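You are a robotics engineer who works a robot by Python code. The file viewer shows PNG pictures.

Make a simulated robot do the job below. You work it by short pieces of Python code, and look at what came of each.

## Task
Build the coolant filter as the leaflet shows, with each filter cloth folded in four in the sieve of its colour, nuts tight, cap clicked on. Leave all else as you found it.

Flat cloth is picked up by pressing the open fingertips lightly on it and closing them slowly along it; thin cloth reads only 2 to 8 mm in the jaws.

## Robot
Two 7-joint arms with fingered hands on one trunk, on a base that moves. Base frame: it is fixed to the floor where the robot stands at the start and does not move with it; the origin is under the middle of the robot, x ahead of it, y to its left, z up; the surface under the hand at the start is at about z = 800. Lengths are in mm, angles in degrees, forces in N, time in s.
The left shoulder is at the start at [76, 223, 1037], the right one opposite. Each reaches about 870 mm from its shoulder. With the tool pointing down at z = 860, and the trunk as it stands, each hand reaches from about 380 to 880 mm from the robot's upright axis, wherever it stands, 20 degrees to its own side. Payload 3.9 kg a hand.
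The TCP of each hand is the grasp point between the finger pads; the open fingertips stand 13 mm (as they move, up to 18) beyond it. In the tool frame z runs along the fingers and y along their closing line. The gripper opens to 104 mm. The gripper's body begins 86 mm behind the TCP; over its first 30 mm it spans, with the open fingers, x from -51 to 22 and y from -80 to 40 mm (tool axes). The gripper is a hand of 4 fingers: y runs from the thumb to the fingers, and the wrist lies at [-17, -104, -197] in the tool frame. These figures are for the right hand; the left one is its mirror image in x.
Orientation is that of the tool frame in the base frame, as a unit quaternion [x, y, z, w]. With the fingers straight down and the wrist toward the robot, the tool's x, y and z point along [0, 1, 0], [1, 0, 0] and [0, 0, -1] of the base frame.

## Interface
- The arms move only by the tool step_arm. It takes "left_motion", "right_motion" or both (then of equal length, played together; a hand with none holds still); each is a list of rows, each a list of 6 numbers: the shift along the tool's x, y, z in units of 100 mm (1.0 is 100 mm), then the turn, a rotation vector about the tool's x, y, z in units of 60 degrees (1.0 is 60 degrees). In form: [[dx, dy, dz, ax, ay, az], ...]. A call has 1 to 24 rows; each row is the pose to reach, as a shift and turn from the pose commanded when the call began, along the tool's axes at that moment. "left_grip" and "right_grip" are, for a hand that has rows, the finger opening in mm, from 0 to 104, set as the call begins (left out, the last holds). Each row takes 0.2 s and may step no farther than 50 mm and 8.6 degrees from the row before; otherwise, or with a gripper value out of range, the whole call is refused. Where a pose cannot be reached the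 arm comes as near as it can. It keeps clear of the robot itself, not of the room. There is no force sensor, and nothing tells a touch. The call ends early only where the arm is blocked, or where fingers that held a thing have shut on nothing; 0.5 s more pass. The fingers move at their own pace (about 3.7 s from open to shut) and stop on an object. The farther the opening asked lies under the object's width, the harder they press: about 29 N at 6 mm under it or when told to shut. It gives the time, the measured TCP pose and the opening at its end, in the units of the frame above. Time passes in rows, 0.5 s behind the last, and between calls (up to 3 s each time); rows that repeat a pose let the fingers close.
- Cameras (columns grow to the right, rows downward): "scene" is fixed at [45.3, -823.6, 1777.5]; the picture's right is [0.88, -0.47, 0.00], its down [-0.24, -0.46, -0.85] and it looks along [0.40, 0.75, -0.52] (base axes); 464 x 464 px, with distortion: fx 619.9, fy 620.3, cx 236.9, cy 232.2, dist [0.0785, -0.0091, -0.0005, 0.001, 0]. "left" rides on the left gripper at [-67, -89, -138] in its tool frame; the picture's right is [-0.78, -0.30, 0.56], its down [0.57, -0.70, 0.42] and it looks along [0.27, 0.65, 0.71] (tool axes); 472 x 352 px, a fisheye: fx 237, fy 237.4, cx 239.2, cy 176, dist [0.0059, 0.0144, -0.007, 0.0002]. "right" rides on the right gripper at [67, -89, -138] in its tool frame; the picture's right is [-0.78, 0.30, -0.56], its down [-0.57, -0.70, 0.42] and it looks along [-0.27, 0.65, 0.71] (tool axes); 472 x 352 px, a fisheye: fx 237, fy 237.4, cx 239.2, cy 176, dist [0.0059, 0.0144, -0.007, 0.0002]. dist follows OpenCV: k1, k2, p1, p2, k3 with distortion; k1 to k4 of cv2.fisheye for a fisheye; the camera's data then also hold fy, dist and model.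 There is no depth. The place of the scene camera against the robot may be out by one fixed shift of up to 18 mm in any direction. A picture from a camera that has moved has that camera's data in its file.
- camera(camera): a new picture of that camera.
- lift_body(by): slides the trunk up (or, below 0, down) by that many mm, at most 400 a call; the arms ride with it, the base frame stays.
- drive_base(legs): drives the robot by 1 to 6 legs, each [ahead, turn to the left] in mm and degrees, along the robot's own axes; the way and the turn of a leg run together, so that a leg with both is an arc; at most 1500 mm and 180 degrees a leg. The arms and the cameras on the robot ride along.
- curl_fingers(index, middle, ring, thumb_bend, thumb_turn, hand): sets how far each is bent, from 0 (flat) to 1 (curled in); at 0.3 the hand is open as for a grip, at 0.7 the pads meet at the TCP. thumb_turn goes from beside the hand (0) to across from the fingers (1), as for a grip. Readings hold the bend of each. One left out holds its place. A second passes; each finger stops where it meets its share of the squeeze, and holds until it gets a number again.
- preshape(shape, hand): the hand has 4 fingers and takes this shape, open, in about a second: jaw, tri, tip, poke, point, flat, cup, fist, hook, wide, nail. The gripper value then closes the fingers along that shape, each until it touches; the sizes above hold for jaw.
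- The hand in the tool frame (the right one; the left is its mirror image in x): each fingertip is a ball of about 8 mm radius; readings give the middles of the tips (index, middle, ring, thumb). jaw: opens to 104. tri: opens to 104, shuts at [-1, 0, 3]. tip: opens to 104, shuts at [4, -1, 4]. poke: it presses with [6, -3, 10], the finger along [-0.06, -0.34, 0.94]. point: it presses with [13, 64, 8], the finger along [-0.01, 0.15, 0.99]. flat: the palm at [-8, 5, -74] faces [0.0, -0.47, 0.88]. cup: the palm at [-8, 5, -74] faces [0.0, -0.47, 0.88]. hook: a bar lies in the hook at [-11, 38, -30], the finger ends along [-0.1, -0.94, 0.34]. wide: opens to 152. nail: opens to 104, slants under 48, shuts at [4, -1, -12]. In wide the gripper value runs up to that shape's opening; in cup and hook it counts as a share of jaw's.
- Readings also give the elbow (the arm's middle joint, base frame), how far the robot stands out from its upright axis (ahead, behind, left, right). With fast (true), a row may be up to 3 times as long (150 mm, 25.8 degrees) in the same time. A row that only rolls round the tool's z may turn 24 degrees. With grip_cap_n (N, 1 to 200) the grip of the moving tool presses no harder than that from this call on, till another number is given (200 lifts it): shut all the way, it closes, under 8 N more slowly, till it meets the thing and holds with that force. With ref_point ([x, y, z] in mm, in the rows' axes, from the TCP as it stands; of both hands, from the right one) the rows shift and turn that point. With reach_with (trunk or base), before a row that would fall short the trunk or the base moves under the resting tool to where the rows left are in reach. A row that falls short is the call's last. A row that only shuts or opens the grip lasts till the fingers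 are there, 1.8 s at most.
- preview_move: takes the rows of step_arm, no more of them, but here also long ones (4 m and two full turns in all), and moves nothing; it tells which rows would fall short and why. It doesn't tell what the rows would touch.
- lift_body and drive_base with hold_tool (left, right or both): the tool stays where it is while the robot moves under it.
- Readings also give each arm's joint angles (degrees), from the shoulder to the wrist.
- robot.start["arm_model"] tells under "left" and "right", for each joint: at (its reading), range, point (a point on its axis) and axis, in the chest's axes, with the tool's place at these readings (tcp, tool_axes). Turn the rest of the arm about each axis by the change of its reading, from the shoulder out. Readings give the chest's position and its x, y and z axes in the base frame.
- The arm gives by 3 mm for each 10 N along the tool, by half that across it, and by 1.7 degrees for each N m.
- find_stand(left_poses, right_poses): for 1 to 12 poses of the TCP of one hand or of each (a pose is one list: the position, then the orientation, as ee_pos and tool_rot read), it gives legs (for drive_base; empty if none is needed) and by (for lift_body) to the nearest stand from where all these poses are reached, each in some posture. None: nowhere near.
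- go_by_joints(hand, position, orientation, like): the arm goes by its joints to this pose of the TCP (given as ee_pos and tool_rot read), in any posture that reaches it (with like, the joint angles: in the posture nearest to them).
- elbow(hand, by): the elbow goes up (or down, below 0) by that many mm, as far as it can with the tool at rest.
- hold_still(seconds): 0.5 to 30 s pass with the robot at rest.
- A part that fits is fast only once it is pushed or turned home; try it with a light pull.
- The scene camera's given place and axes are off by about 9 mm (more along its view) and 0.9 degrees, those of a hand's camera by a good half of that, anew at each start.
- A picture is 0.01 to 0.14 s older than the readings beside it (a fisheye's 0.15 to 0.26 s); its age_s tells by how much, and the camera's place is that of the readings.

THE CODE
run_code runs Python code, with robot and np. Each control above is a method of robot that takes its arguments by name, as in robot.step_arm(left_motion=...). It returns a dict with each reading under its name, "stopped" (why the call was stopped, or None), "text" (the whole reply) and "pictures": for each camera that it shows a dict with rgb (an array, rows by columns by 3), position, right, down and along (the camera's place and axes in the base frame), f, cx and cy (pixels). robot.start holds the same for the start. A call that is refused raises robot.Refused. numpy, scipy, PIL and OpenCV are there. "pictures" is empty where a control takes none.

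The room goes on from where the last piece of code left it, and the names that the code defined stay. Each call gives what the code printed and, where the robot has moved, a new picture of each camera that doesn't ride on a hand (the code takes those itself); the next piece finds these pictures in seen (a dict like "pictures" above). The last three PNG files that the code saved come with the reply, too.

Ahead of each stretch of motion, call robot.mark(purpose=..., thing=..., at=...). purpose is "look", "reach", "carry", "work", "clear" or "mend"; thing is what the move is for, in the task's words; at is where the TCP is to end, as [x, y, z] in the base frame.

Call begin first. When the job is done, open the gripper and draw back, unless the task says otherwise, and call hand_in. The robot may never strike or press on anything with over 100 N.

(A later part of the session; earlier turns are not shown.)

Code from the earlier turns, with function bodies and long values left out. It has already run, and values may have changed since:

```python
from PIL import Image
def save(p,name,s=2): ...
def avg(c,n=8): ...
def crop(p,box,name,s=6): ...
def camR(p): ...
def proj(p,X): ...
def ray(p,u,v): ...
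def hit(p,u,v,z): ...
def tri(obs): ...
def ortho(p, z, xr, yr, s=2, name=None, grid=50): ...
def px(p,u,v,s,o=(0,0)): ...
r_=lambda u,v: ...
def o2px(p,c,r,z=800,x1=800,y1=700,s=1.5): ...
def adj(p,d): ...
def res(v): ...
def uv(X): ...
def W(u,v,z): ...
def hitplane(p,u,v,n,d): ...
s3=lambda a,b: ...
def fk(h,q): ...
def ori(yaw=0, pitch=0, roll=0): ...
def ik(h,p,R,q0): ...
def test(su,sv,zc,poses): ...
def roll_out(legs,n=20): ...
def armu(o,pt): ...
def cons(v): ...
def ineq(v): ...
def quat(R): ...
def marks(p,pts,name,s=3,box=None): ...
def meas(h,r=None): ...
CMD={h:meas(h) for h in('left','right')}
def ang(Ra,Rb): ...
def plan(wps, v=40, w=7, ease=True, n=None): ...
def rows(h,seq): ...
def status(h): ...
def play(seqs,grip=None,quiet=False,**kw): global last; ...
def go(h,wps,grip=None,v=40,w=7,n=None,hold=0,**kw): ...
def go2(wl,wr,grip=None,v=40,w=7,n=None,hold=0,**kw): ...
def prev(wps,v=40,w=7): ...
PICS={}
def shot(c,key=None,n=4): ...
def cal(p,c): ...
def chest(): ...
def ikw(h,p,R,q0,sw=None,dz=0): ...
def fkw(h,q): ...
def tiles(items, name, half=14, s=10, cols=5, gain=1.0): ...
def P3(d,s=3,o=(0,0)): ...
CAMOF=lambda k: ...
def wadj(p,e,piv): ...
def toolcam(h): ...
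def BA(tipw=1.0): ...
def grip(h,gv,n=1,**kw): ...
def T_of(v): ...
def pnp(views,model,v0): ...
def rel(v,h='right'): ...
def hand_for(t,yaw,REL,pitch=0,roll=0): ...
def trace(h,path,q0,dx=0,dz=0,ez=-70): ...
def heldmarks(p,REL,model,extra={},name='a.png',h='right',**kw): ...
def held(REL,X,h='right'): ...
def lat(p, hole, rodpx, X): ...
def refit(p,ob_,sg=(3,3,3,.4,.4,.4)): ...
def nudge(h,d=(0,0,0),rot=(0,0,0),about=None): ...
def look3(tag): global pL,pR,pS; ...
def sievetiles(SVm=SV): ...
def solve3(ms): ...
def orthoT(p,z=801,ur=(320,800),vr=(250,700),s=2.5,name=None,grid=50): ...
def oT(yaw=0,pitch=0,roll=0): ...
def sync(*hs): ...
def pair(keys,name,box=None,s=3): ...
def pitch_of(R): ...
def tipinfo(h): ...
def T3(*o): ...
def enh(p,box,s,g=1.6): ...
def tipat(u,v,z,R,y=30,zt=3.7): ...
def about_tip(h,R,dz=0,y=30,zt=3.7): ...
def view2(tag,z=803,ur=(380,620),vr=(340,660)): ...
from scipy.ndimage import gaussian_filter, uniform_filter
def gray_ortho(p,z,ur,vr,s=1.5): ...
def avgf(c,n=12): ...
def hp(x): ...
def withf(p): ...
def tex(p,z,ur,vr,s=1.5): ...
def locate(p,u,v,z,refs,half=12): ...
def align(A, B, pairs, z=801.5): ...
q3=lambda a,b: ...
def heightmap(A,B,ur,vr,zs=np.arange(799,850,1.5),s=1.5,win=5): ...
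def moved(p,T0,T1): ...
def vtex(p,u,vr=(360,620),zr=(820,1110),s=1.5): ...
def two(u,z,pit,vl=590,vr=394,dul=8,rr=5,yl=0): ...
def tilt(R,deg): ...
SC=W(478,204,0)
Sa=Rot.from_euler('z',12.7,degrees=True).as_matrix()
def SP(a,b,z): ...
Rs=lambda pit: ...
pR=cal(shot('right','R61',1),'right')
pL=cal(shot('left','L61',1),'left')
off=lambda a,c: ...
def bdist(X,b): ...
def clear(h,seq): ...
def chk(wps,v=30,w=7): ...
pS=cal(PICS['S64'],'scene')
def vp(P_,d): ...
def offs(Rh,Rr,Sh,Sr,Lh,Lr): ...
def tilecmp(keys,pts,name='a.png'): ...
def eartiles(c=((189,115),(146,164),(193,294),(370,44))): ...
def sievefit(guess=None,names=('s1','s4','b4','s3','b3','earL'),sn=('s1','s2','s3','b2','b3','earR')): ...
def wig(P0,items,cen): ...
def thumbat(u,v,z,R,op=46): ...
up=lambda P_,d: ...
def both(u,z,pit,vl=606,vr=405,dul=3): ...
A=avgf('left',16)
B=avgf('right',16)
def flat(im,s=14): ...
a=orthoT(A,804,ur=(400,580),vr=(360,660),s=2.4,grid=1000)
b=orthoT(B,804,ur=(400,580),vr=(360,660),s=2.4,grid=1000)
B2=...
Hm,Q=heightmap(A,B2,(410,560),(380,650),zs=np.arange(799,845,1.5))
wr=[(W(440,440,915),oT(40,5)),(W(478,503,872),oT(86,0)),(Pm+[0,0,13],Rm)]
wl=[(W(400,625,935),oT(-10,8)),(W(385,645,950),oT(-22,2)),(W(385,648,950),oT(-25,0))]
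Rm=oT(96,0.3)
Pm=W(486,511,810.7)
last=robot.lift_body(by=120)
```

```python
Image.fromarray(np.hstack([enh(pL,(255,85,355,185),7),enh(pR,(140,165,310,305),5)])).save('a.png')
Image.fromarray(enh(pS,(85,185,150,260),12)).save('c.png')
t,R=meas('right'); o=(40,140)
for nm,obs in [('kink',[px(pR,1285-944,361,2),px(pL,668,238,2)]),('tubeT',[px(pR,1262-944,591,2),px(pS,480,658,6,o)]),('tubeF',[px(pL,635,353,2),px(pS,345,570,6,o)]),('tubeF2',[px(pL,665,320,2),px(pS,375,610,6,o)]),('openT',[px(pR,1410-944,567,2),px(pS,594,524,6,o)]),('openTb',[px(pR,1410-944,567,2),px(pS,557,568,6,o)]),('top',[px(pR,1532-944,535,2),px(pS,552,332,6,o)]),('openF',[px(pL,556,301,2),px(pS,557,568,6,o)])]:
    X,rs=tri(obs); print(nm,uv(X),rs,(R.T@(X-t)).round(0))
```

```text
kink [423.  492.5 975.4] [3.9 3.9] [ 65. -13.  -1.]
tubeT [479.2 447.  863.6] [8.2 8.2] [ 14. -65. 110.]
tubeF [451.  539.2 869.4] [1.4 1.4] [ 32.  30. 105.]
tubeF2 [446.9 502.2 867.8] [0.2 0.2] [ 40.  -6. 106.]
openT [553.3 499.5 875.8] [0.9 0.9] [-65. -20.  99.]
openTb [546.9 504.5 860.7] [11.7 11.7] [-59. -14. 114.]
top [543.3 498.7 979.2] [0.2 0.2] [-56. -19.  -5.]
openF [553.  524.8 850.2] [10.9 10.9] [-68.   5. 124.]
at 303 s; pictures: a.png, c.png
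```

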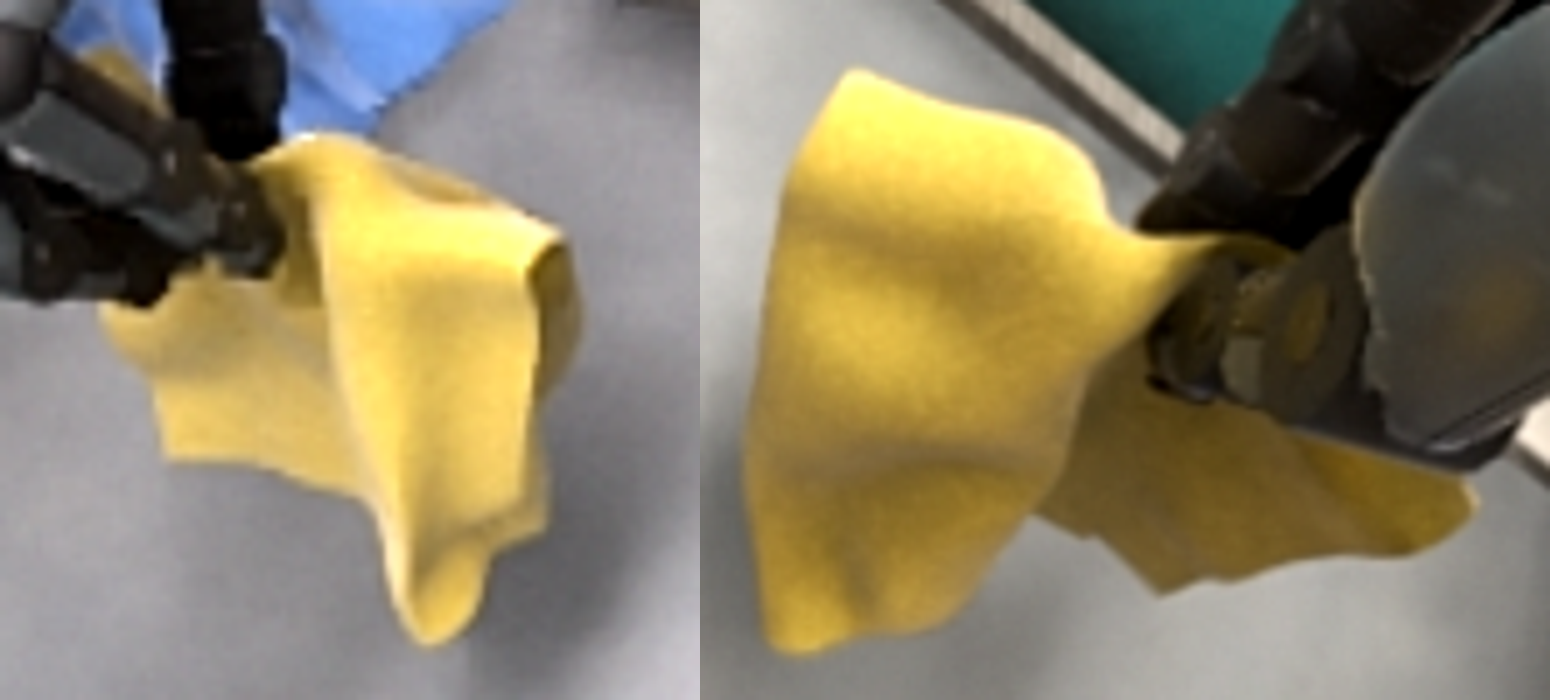

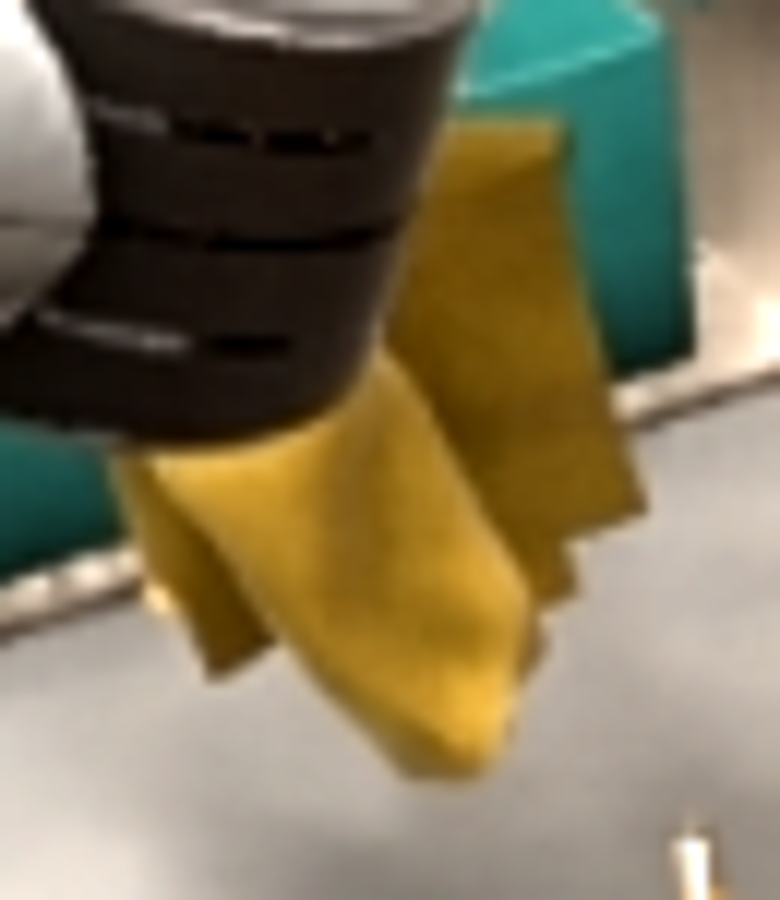

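```python
def laypath(dz,b=3):
    return [(W(460,405,1060),oT(58,-4)),(W(415,305,1078),oT(28,-12)),(SP(-100,b+8,1035+dz*.5),Rs(-20)),(SP(-114,b,950+dz),Rs(-26)),(SP(-92,b,920+dz),Rs(-30)),(SP(-35,b,898+dz),Rs(-32)),(SP(20,b,884+dz),Rs(-32)),(SP(47,b,873+dz),Rs(-32))]
wp=laypath(25)
chk({'right':wp},v=25,w=6)
Lo=(W(430,565,1020),oT(-28))
robot.mark(purpose='carry',thing='yellow filter cloth into the yellow sieve',at=[float(x) for x in wp[-1][0]])
go2([CMD['left'],(W(400,625,1055),oT(-26)),(W(425,580,1028),oT(-28)),Lo],wp[:4],v=28,w=6,hold=1)
PICS['R89']=shot('right',n=1); PICS['L89']=shot('left',n=1); PICS['S89']=shot('scene',n=1)
pair(['L89','R89'],'a.png',(0,0,472,352),2); crop(PICS['S89'],(80,200,240,360),'c.png',6)
```

```text
right close: {}
28 rows; every row is in reach
right fingertips at the last pose, as now bent (base frame): [[492.0, 283.0, 894.0], [499.0, 266.0, 893.0], [501.0, 248.0, 897.0], [481.0, 271.0, 903.0]]
left p=[ 354.7  615.3 1020. ] uv=[ 430.   565.2 1020. ] err=[-0.   0.2  0. ] aerr=0.3 gap=30.9 q=[-61.6, 133.4, 26.5, 126.3, 15.8, -14.9, 93.3] elbow=[46.0, 814.9, 1447.0]
right p=[336.8 240.3 975.3] uv=[364.6 195.6 975.3] err=[ 0.5 -0.6  0.3] aerr=0.2 gap=0.0 q=[45.3, 70.3, -68.9, 133.1, 54.5, -74.6, 69.0] elbow=[185.1, -90.1, 1264.9]
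at 308 s; pictures: scene, a.png, c.png
```

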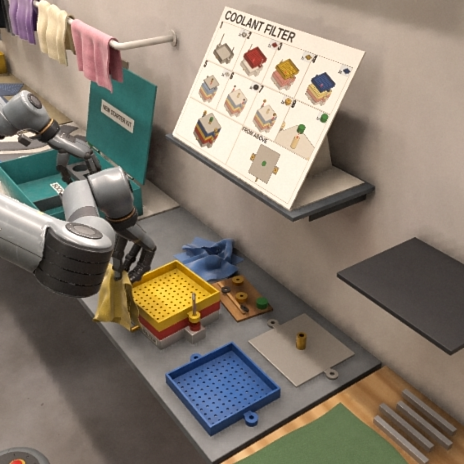

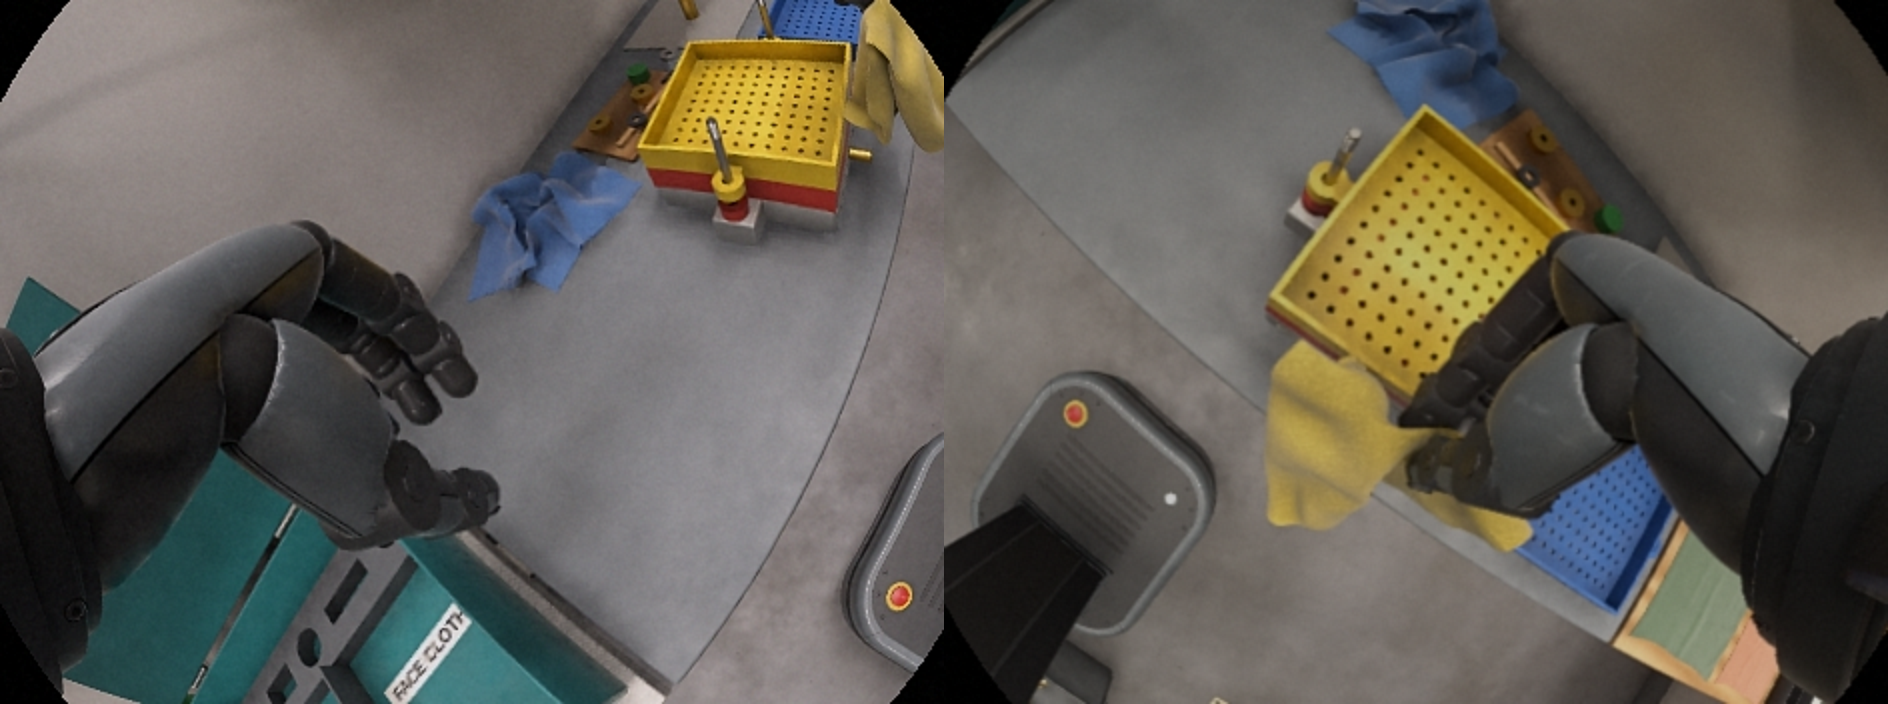

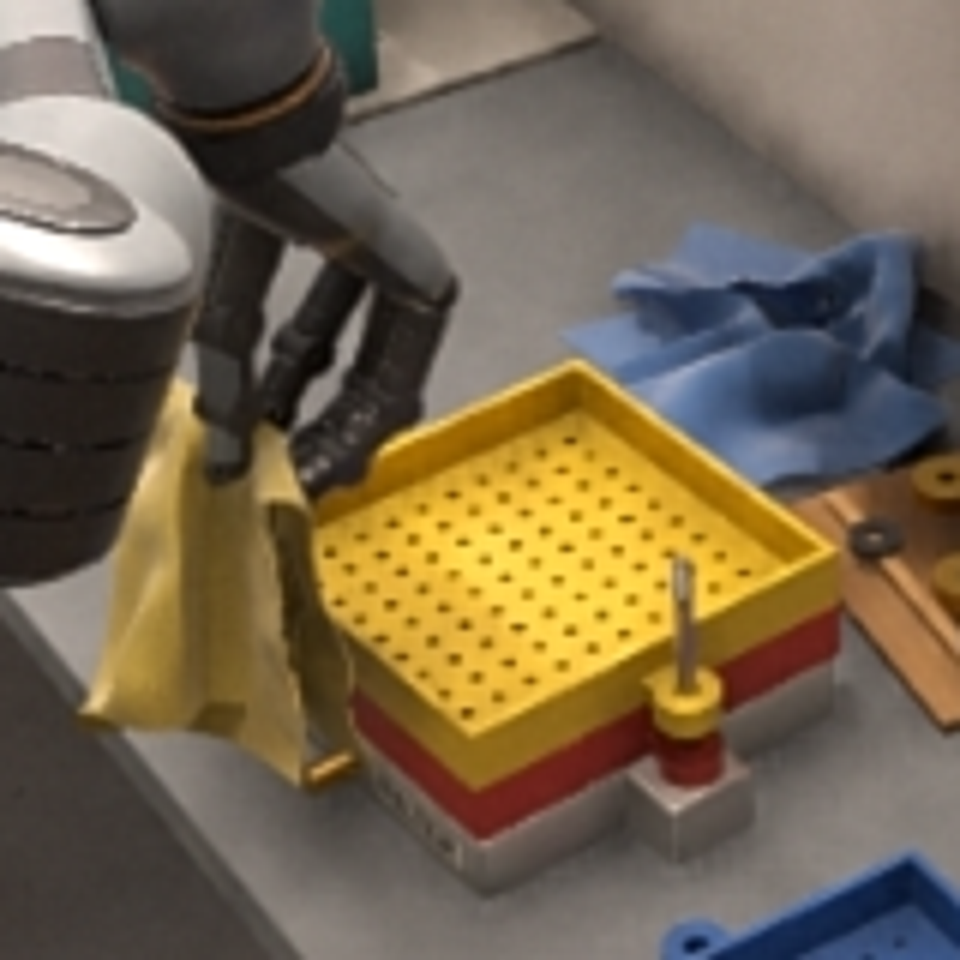

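```python
go('right',wp[4:],v=18,hold=1)
look3('90'); Image.fromarray(enh(pR,(80,100,340,352),5)).save('b.png'); Image.fromarray(np.hstack([enh(pL,(300,0,450,130),6),enh(pS,(105,220,235,350),6)])).save('a.png')
```

```text
right p=[494.6 276.  898.2] uv=[525.7 210.9 898.2] err=[ 1.2 -0.3  0.2] aerr=0.5 gap=0.0 q=[56.2, 40.8, -71.9, 81.5, 65.9, -70.9, 45.9] elbow=[262.9, 34.0, 1217.0]
at 314 s; pictures: scene, b.png, a.png
```

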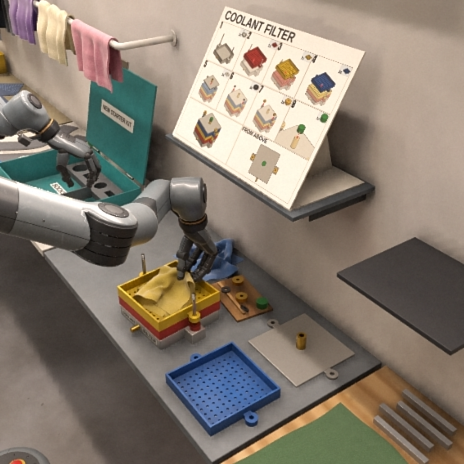

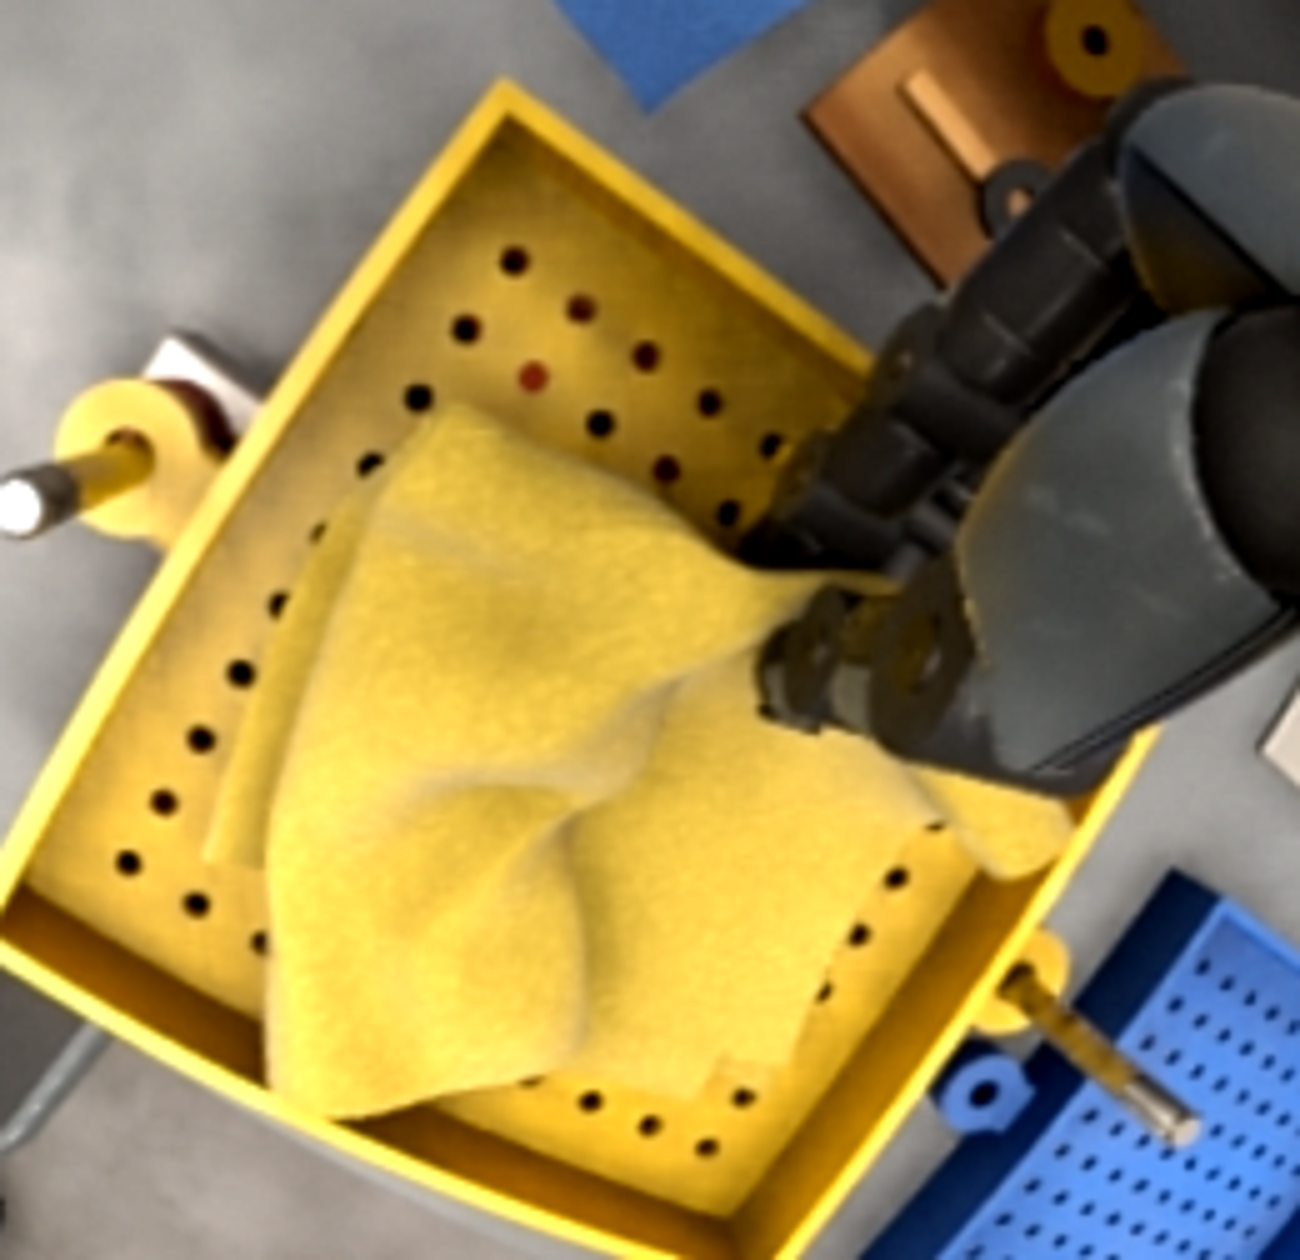

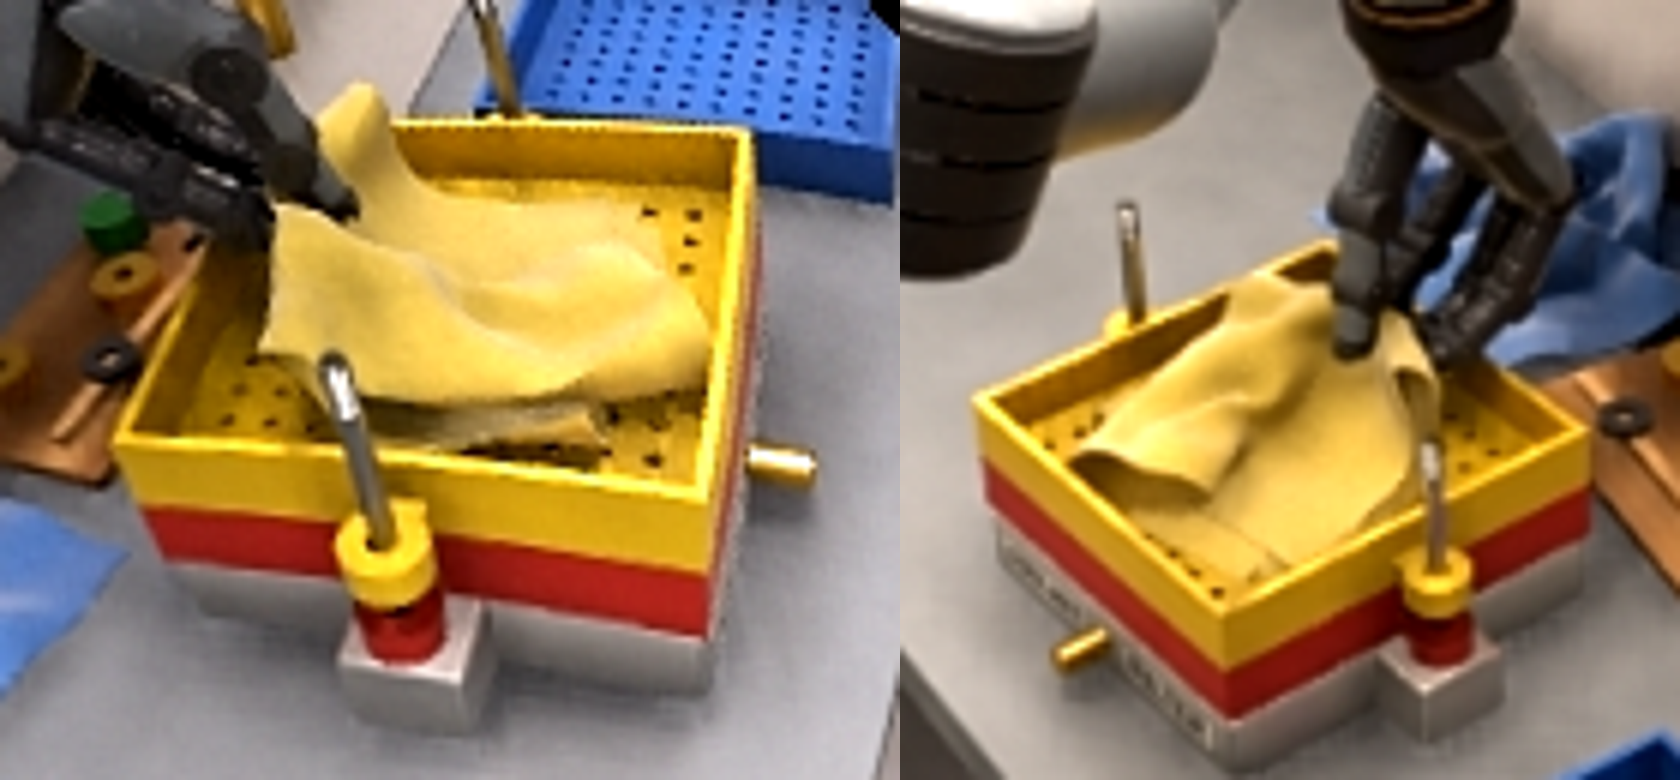

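```python
status('right'); status('left')
look3('91')
```

```text
at 315 s; pictures: none, as the robot has not moved
```

```python
print(status('right')); print(status('left'))
save(pR,'a.png',2); save(pL,'b.png',2); save(pS,'c.png',2)
print(SC,Sa)
```

```text
right p=[494.6 276.  898.2] uv=[525.7 210.9 898.2] err=[ 1.2 -0.3  0.2] aerr=0.5 gap=0.0 q=[56.2, 40.8, -71.9, 81.5, 65.9, -70.9, 45.9] elbow=[262.9, 34.0, 1217.0]
left p=[ 354.7  615.2 1020.2] uv=[ 430.   565.1 1020.2] err=[-0.   0.1  0.2] aerr=0.4 gap=30.9 q=[-62.1, 133.4, 26.8, 126.2, 15.5, -15.0, 93.4] elbow=[46.0, 814.9, 1447.0]
[448.2043634 263.0833492   0.       ] [[ 0.97553454 -0.2198462   0.        ]
 [ 0.2198462   0.97553454  0.        ]
 [ 0.          0.          1.        ]]
at 315 s; pictures: a.png, b.png, c.png
```

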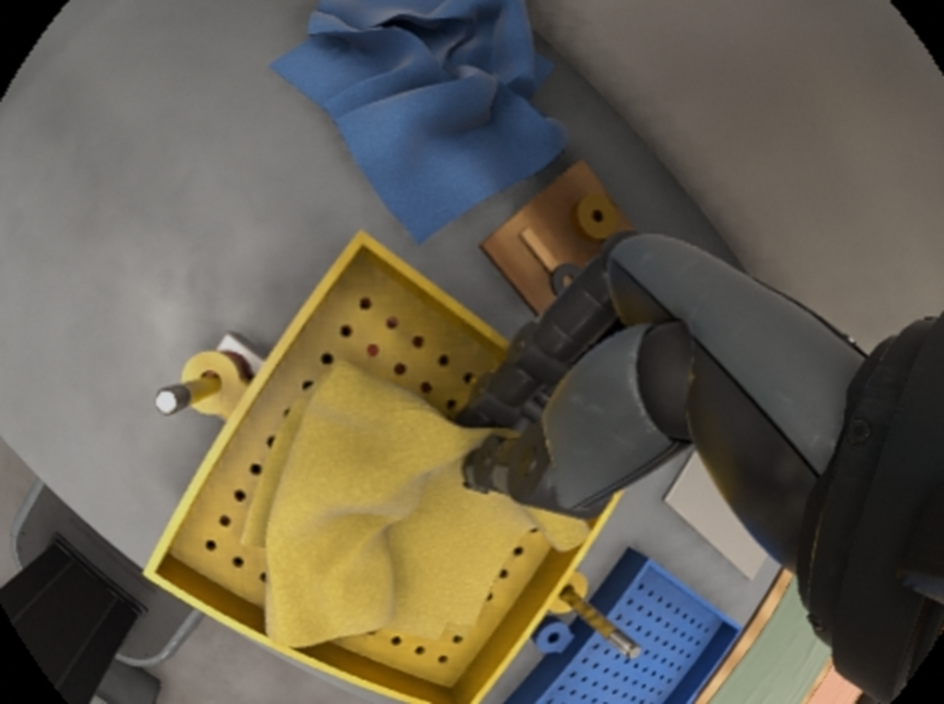

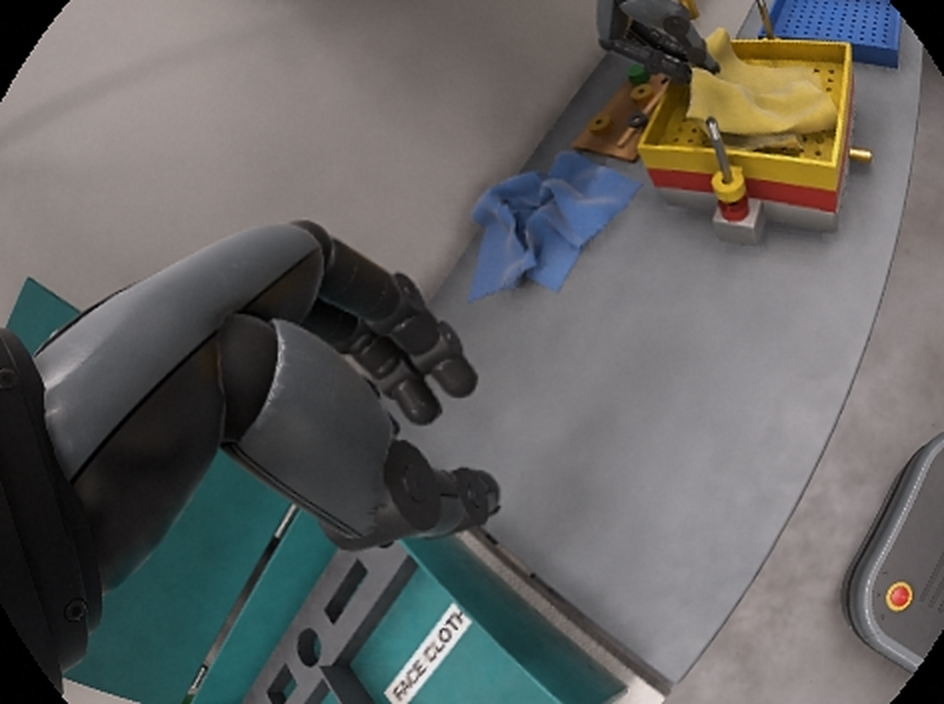

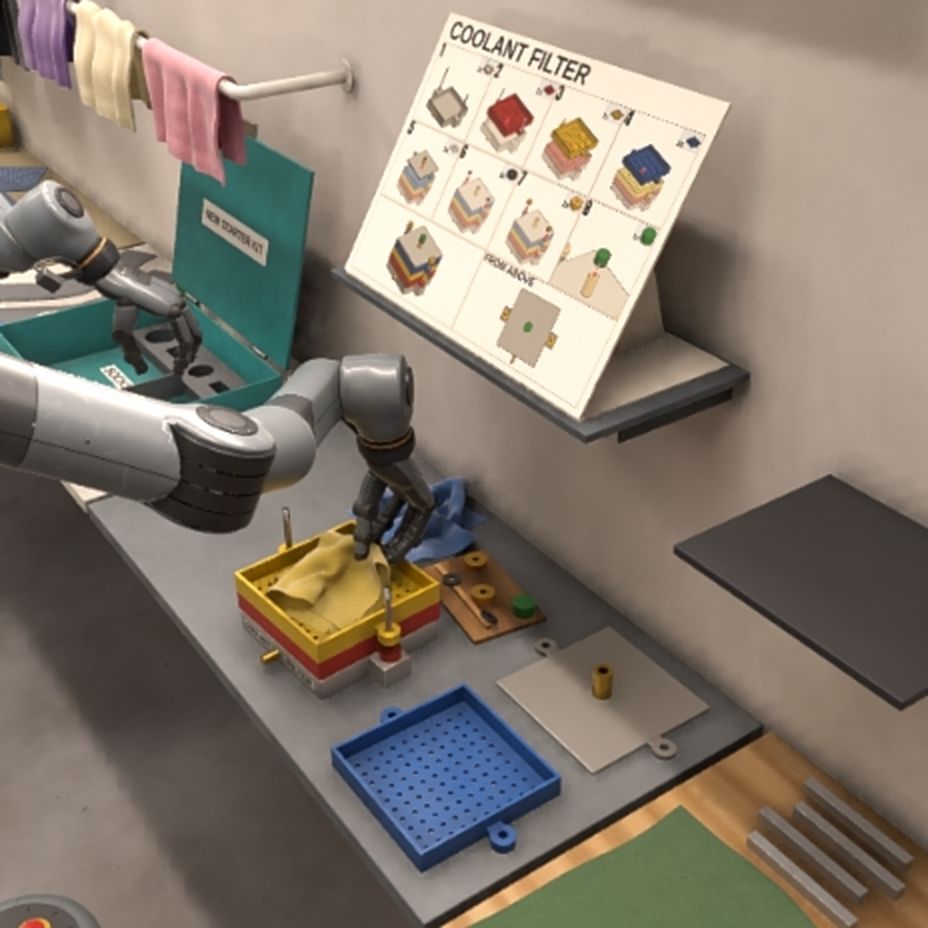

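```python
Image.fromarray(enh(pR,(60,100,330,352),4)).save('a.png')
Image.fromarray(enh(pL,(305,0,445,125),8)).save('b.png')
Image.fromarray(enh(pS,(110,240,230,350),9)).save('c.png')
```

```text
at 315 s; pictures: a.png, b.png, c.png
```

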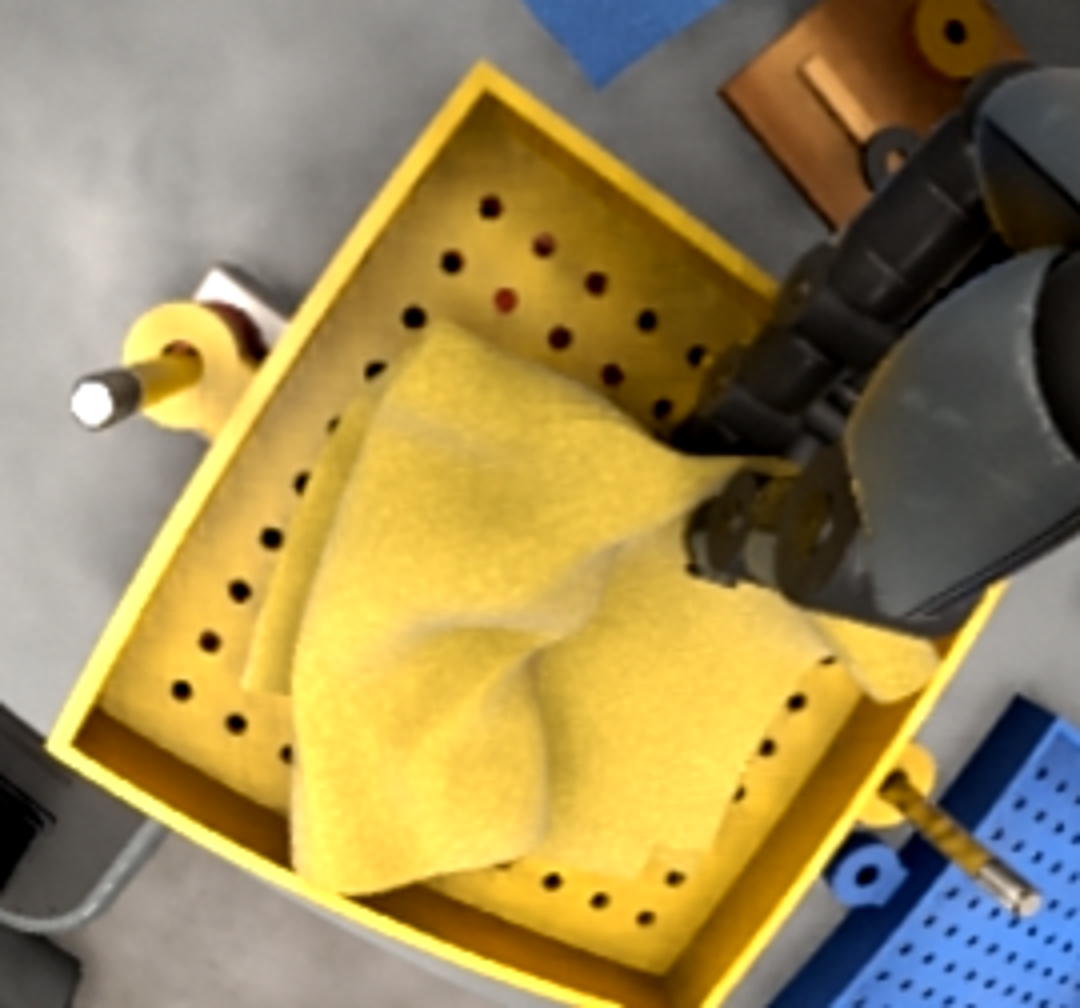

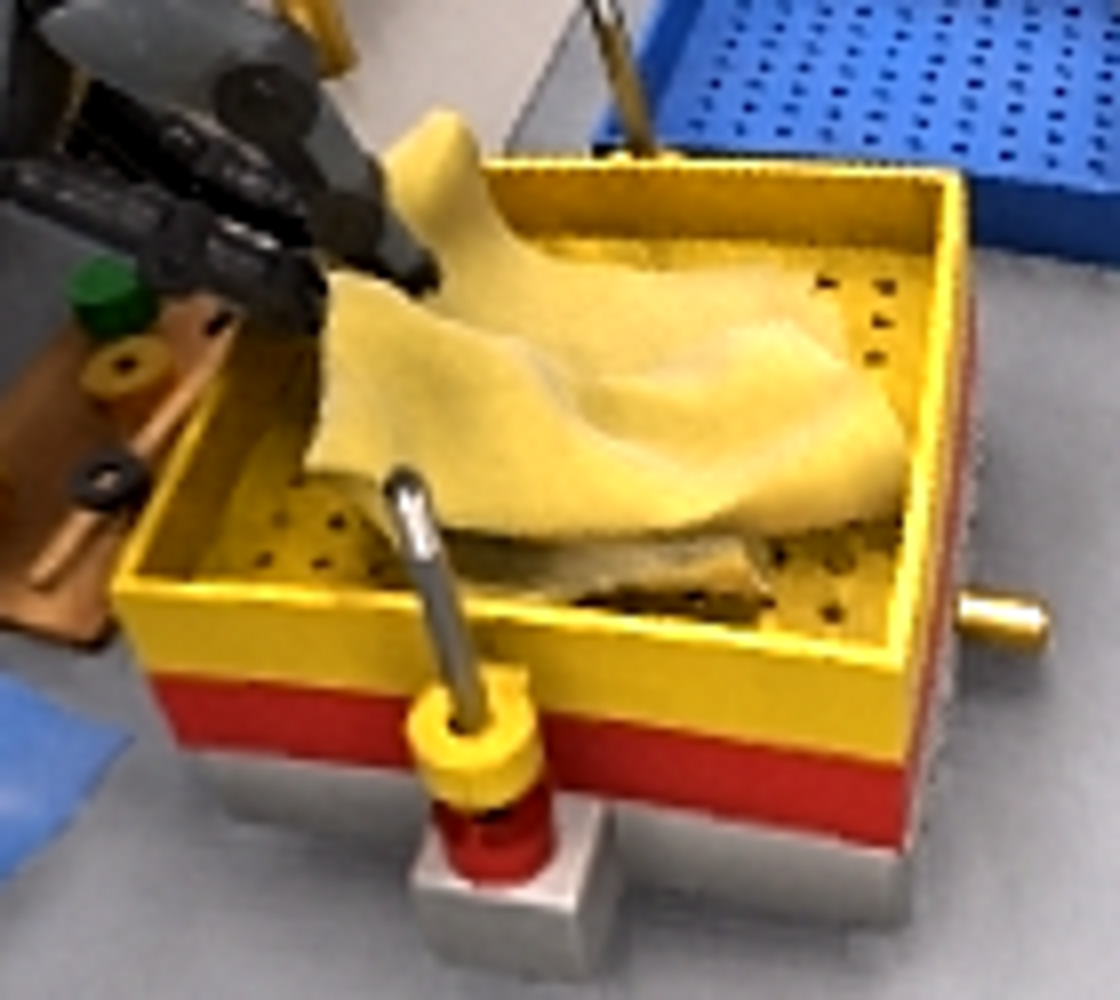

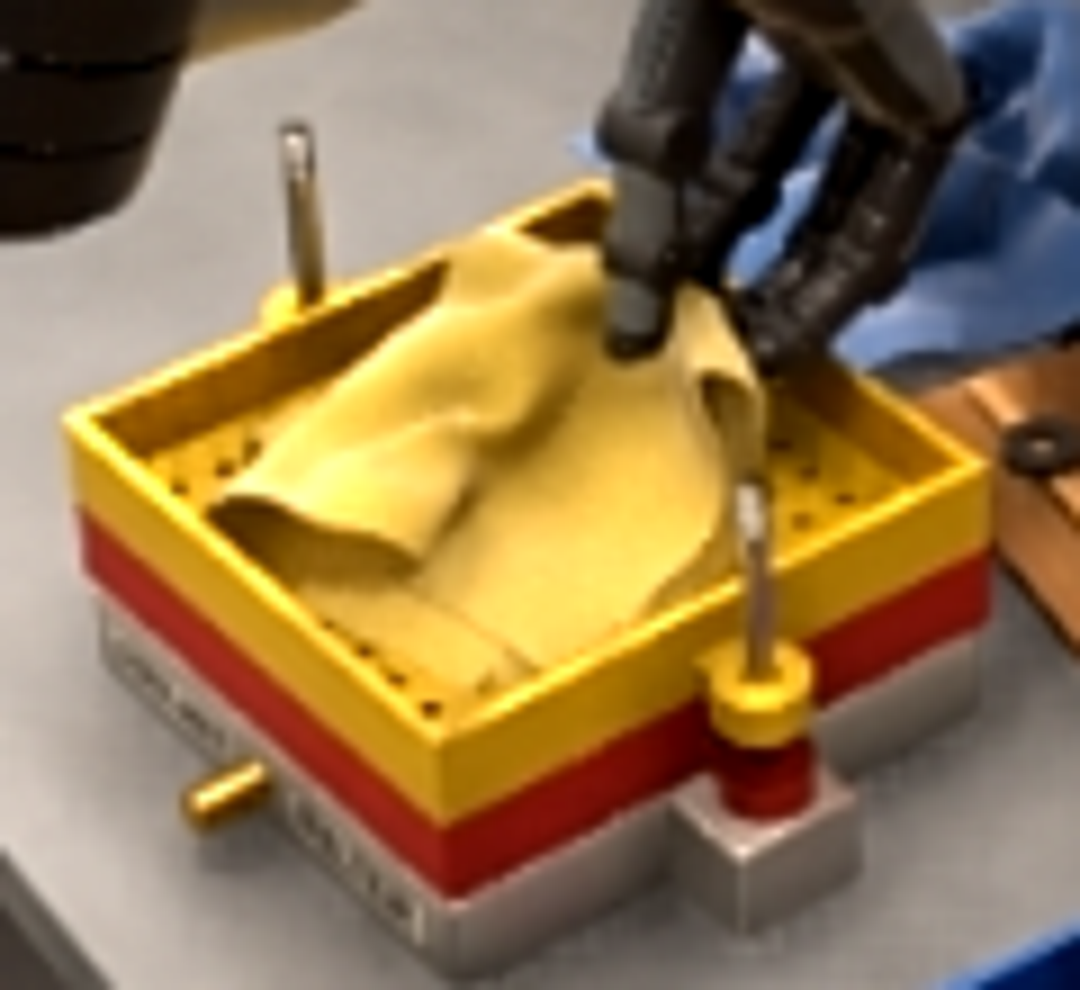

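```python
def toS(X):
    X=np.array(X,float); d=Sa.T@(X-SC); return d.round(1)
def TS(*o):
    X,rs=tri(list(o)); return toS(X),rs
R_=lambda u,v:px(pR,u,v,4,(60,100)); L_=lambda u,v:px(pL,u,v,8,(305,0)); S_=lambda u,v:px(pS,u,v,9,(110,240))
print('rim near-left', TS(R_(48,747),L_(912,665),S_(65,413)))
print('rim far-left', TS(R_(483,58),L_(112,588),S_(595,175)))
print('tip', TS(R_(300,870),L_(905,490),S_(213,508)))
print('flute top', TS(R_(545,820),L_(770,320),S_(420,555)))
print('second fold left end', TS(R_(437,318),L_(305,462),S_(470,232)))
print('second fold right end', TS(R_(925,660),L_(440,110),S_(735,385)))
print('lower near-left', TS(R_(245,690),L_(770,590)), toS(hit(*R_(245,690),862)))
print('near-right a', toS(hit(*R_(645,875),863)),'b', toS(hit(*R_(710,855),861)))
```

```text
rim near-left (array([-85.4,  85.4, 883.5]), array([1.9, 2.4, 1. ]))
rim far-left (array([ 84.4,  86.1, 883.4]), array([0.8, 0.8, 0.2]))
tip (array([-78.3,  28.3, 881.1]), array([2.1, 3.3, 2.7]))
flute top (array([-43.7, -17.5, 879.6]), array([3.5, 3.5, 1.1]))
second fold left end (array([ 35.9,  65.5, 901. ]), array([3.4, 3. , 6. ]))
second fold right end (array([ 33.2, -50.6, 915. ]), array([3. , 3.2, 1.7]))
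lower near-left (array([-53.2,  54.6, 868.2]), array([0.7, 0.7])) [-55.3  54.5 862. ]
near-right a [-51.3 -53.6 863. ] b [-39.7 -67.5 861. ]
at 315 s; pictures: none, as the robot has not moved
```

```python
wps=[(SP(57,6,901),Rs(-28))]
chk({'right':wps})
robot.mark(purpose='carry',thing='yellow filter cloth',at=wps[-1][0].round().tolist())
go('right',wps,v=5,w=3)
look3('92')
Image.fromarray(enh(pR,(60,100,330,352),4)).save('a.png')
Image.fromarray(enh(pL,(305,0,445,125),8)).save('b.png')
Image.fromarray(enh(pS,(110,240,230,350),9)).save('c.png')
```

```text
right close: {}
1 rows; every row is in reach
right fingertips at the last pose, as now bent (base frame): [[501.0, 288.0, 898.0], [508.0, 271.0, 896.0], [510.0, 253.0, 900.0], [491.0, 274.0, 906.0]]
right p=[503.  280.6 901.6] uv=[534.6 214.4 901.6] err=[ 0.5 -0.9  0.6] aerr=0.5 gap=0.0 q=[55.8, 41.5, -72.0, 83.2, 62.5, -68.8, 47.9] elbow=[261.0, 31.0, 1217.0]
at 316 s; pictures: scene, a.png, b.png, c.png
```

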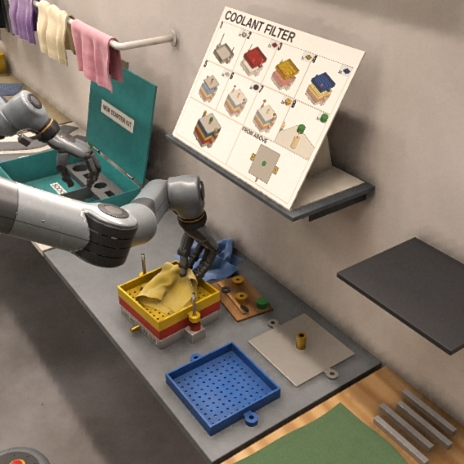

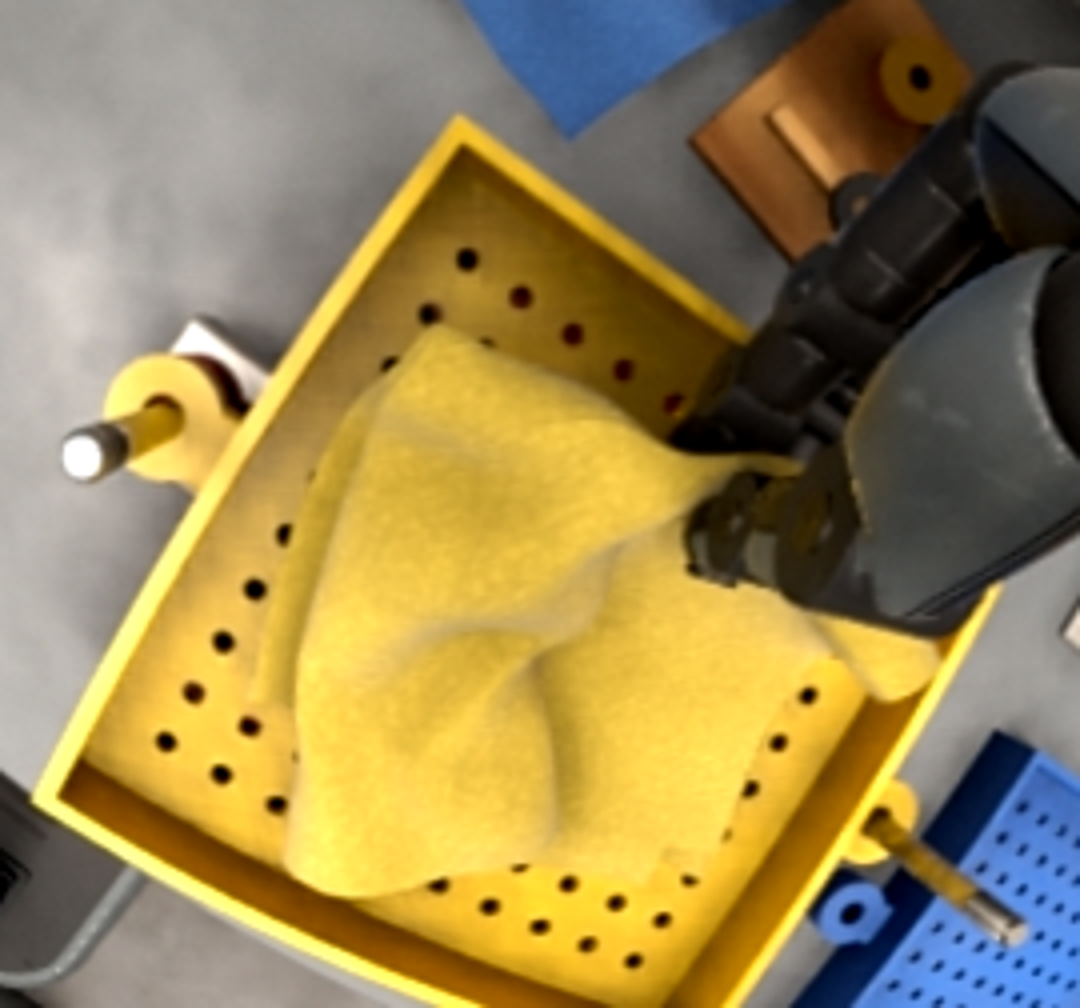

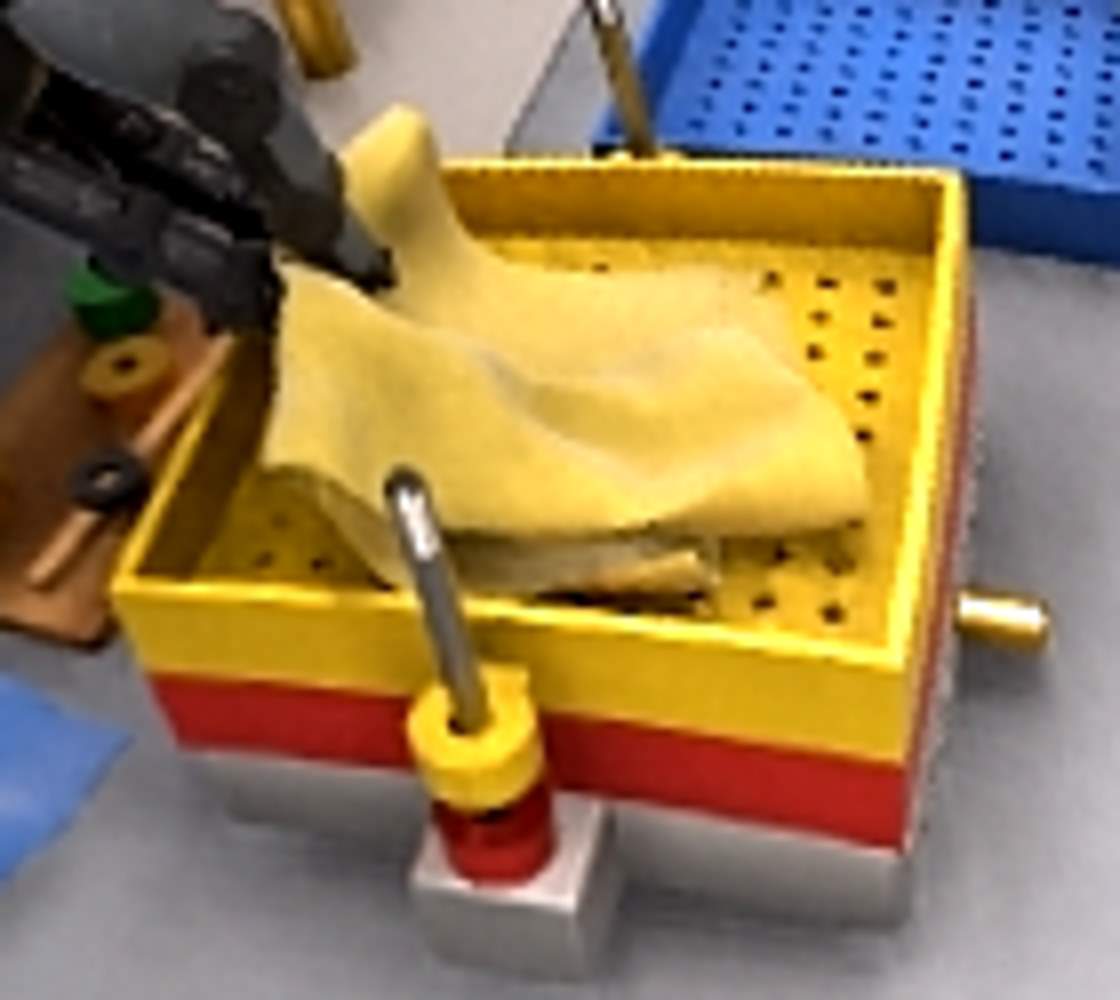

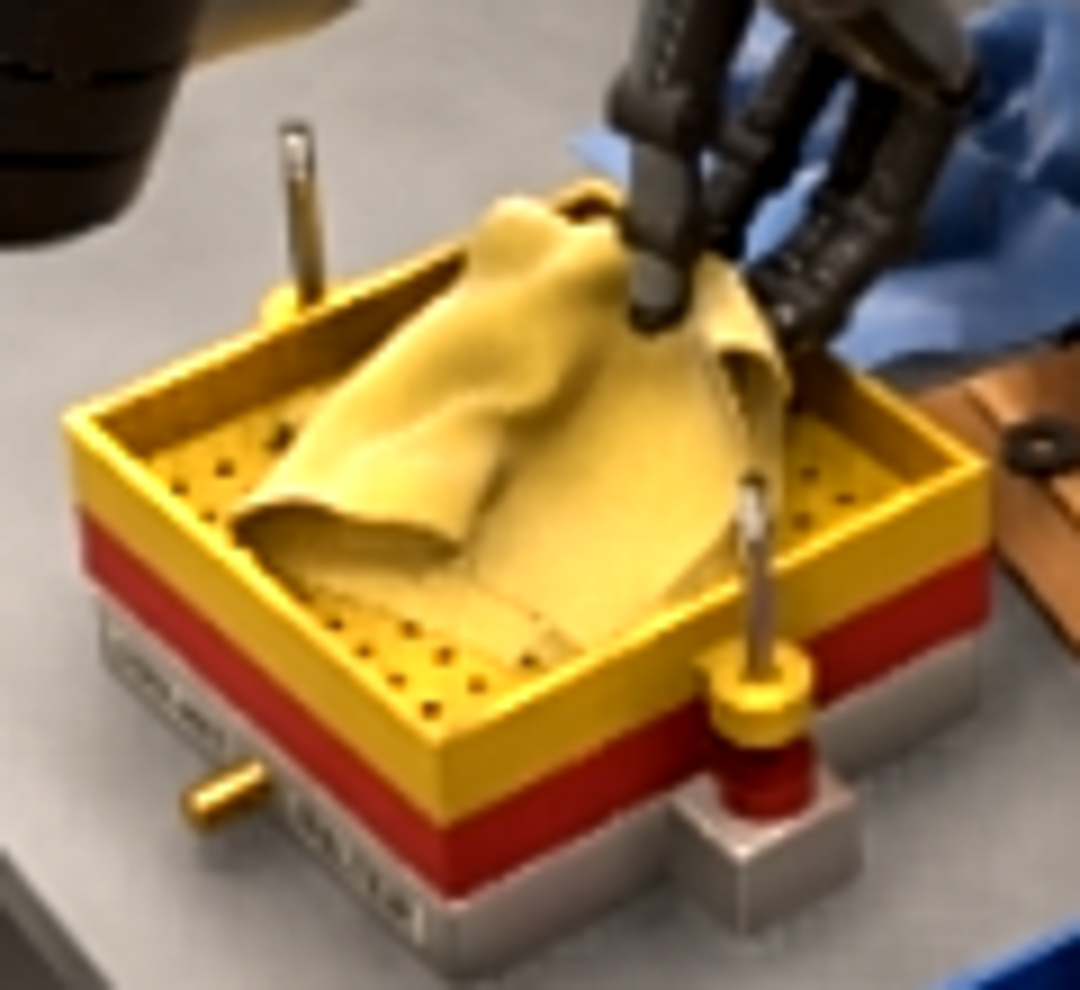

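```python
s1=[(SP(57,6,901+min(i+1,5)*1.0),Rs(-28)) for i in range(7)]
CMDsave=CMD['right']; CMD['right']=s1[-1]
wps=[(SP(72,6,910),Rs(-23)),(SP(80,6,922),Rs(-16)),(SP(62,4,950),Rs(-4))]
s2=plan({'right':wps},10,4)['right']; CMD['right']=CMDsave
print(clear('right',s1+s2),len(s2))
robot.mark(purpose='clear',thing='yellow filter cloth',at=wps[-1][0].round().tolist())
play({'right':s1+s2},{'right':28})
look3('93')
Image.fromarray(enh(pR,(60,100,330,352),4)).save('a.png')
Image.fromarray(enh(pL,(305,0,445,125),8)).save('b.png')
Image.fromarray(enh(pS,(110,240,230,350),9)).save('c.png')
```

```text
{('wrist', 'shelf'): 16} 8
right p=[508.6 280.7 950.7] uv=[540.1 213.8 950.7] err=[0.8 0.1 0.7] aerr=0.2 gap=29.9 q=[47.9, 54.6, -71.0, 105.9, 33.0, -58.9, 67.6] elbow=[223.1, -34.9, 1222.2]
at 320 s; pictures: scene, a.png, b.png, c.png
```

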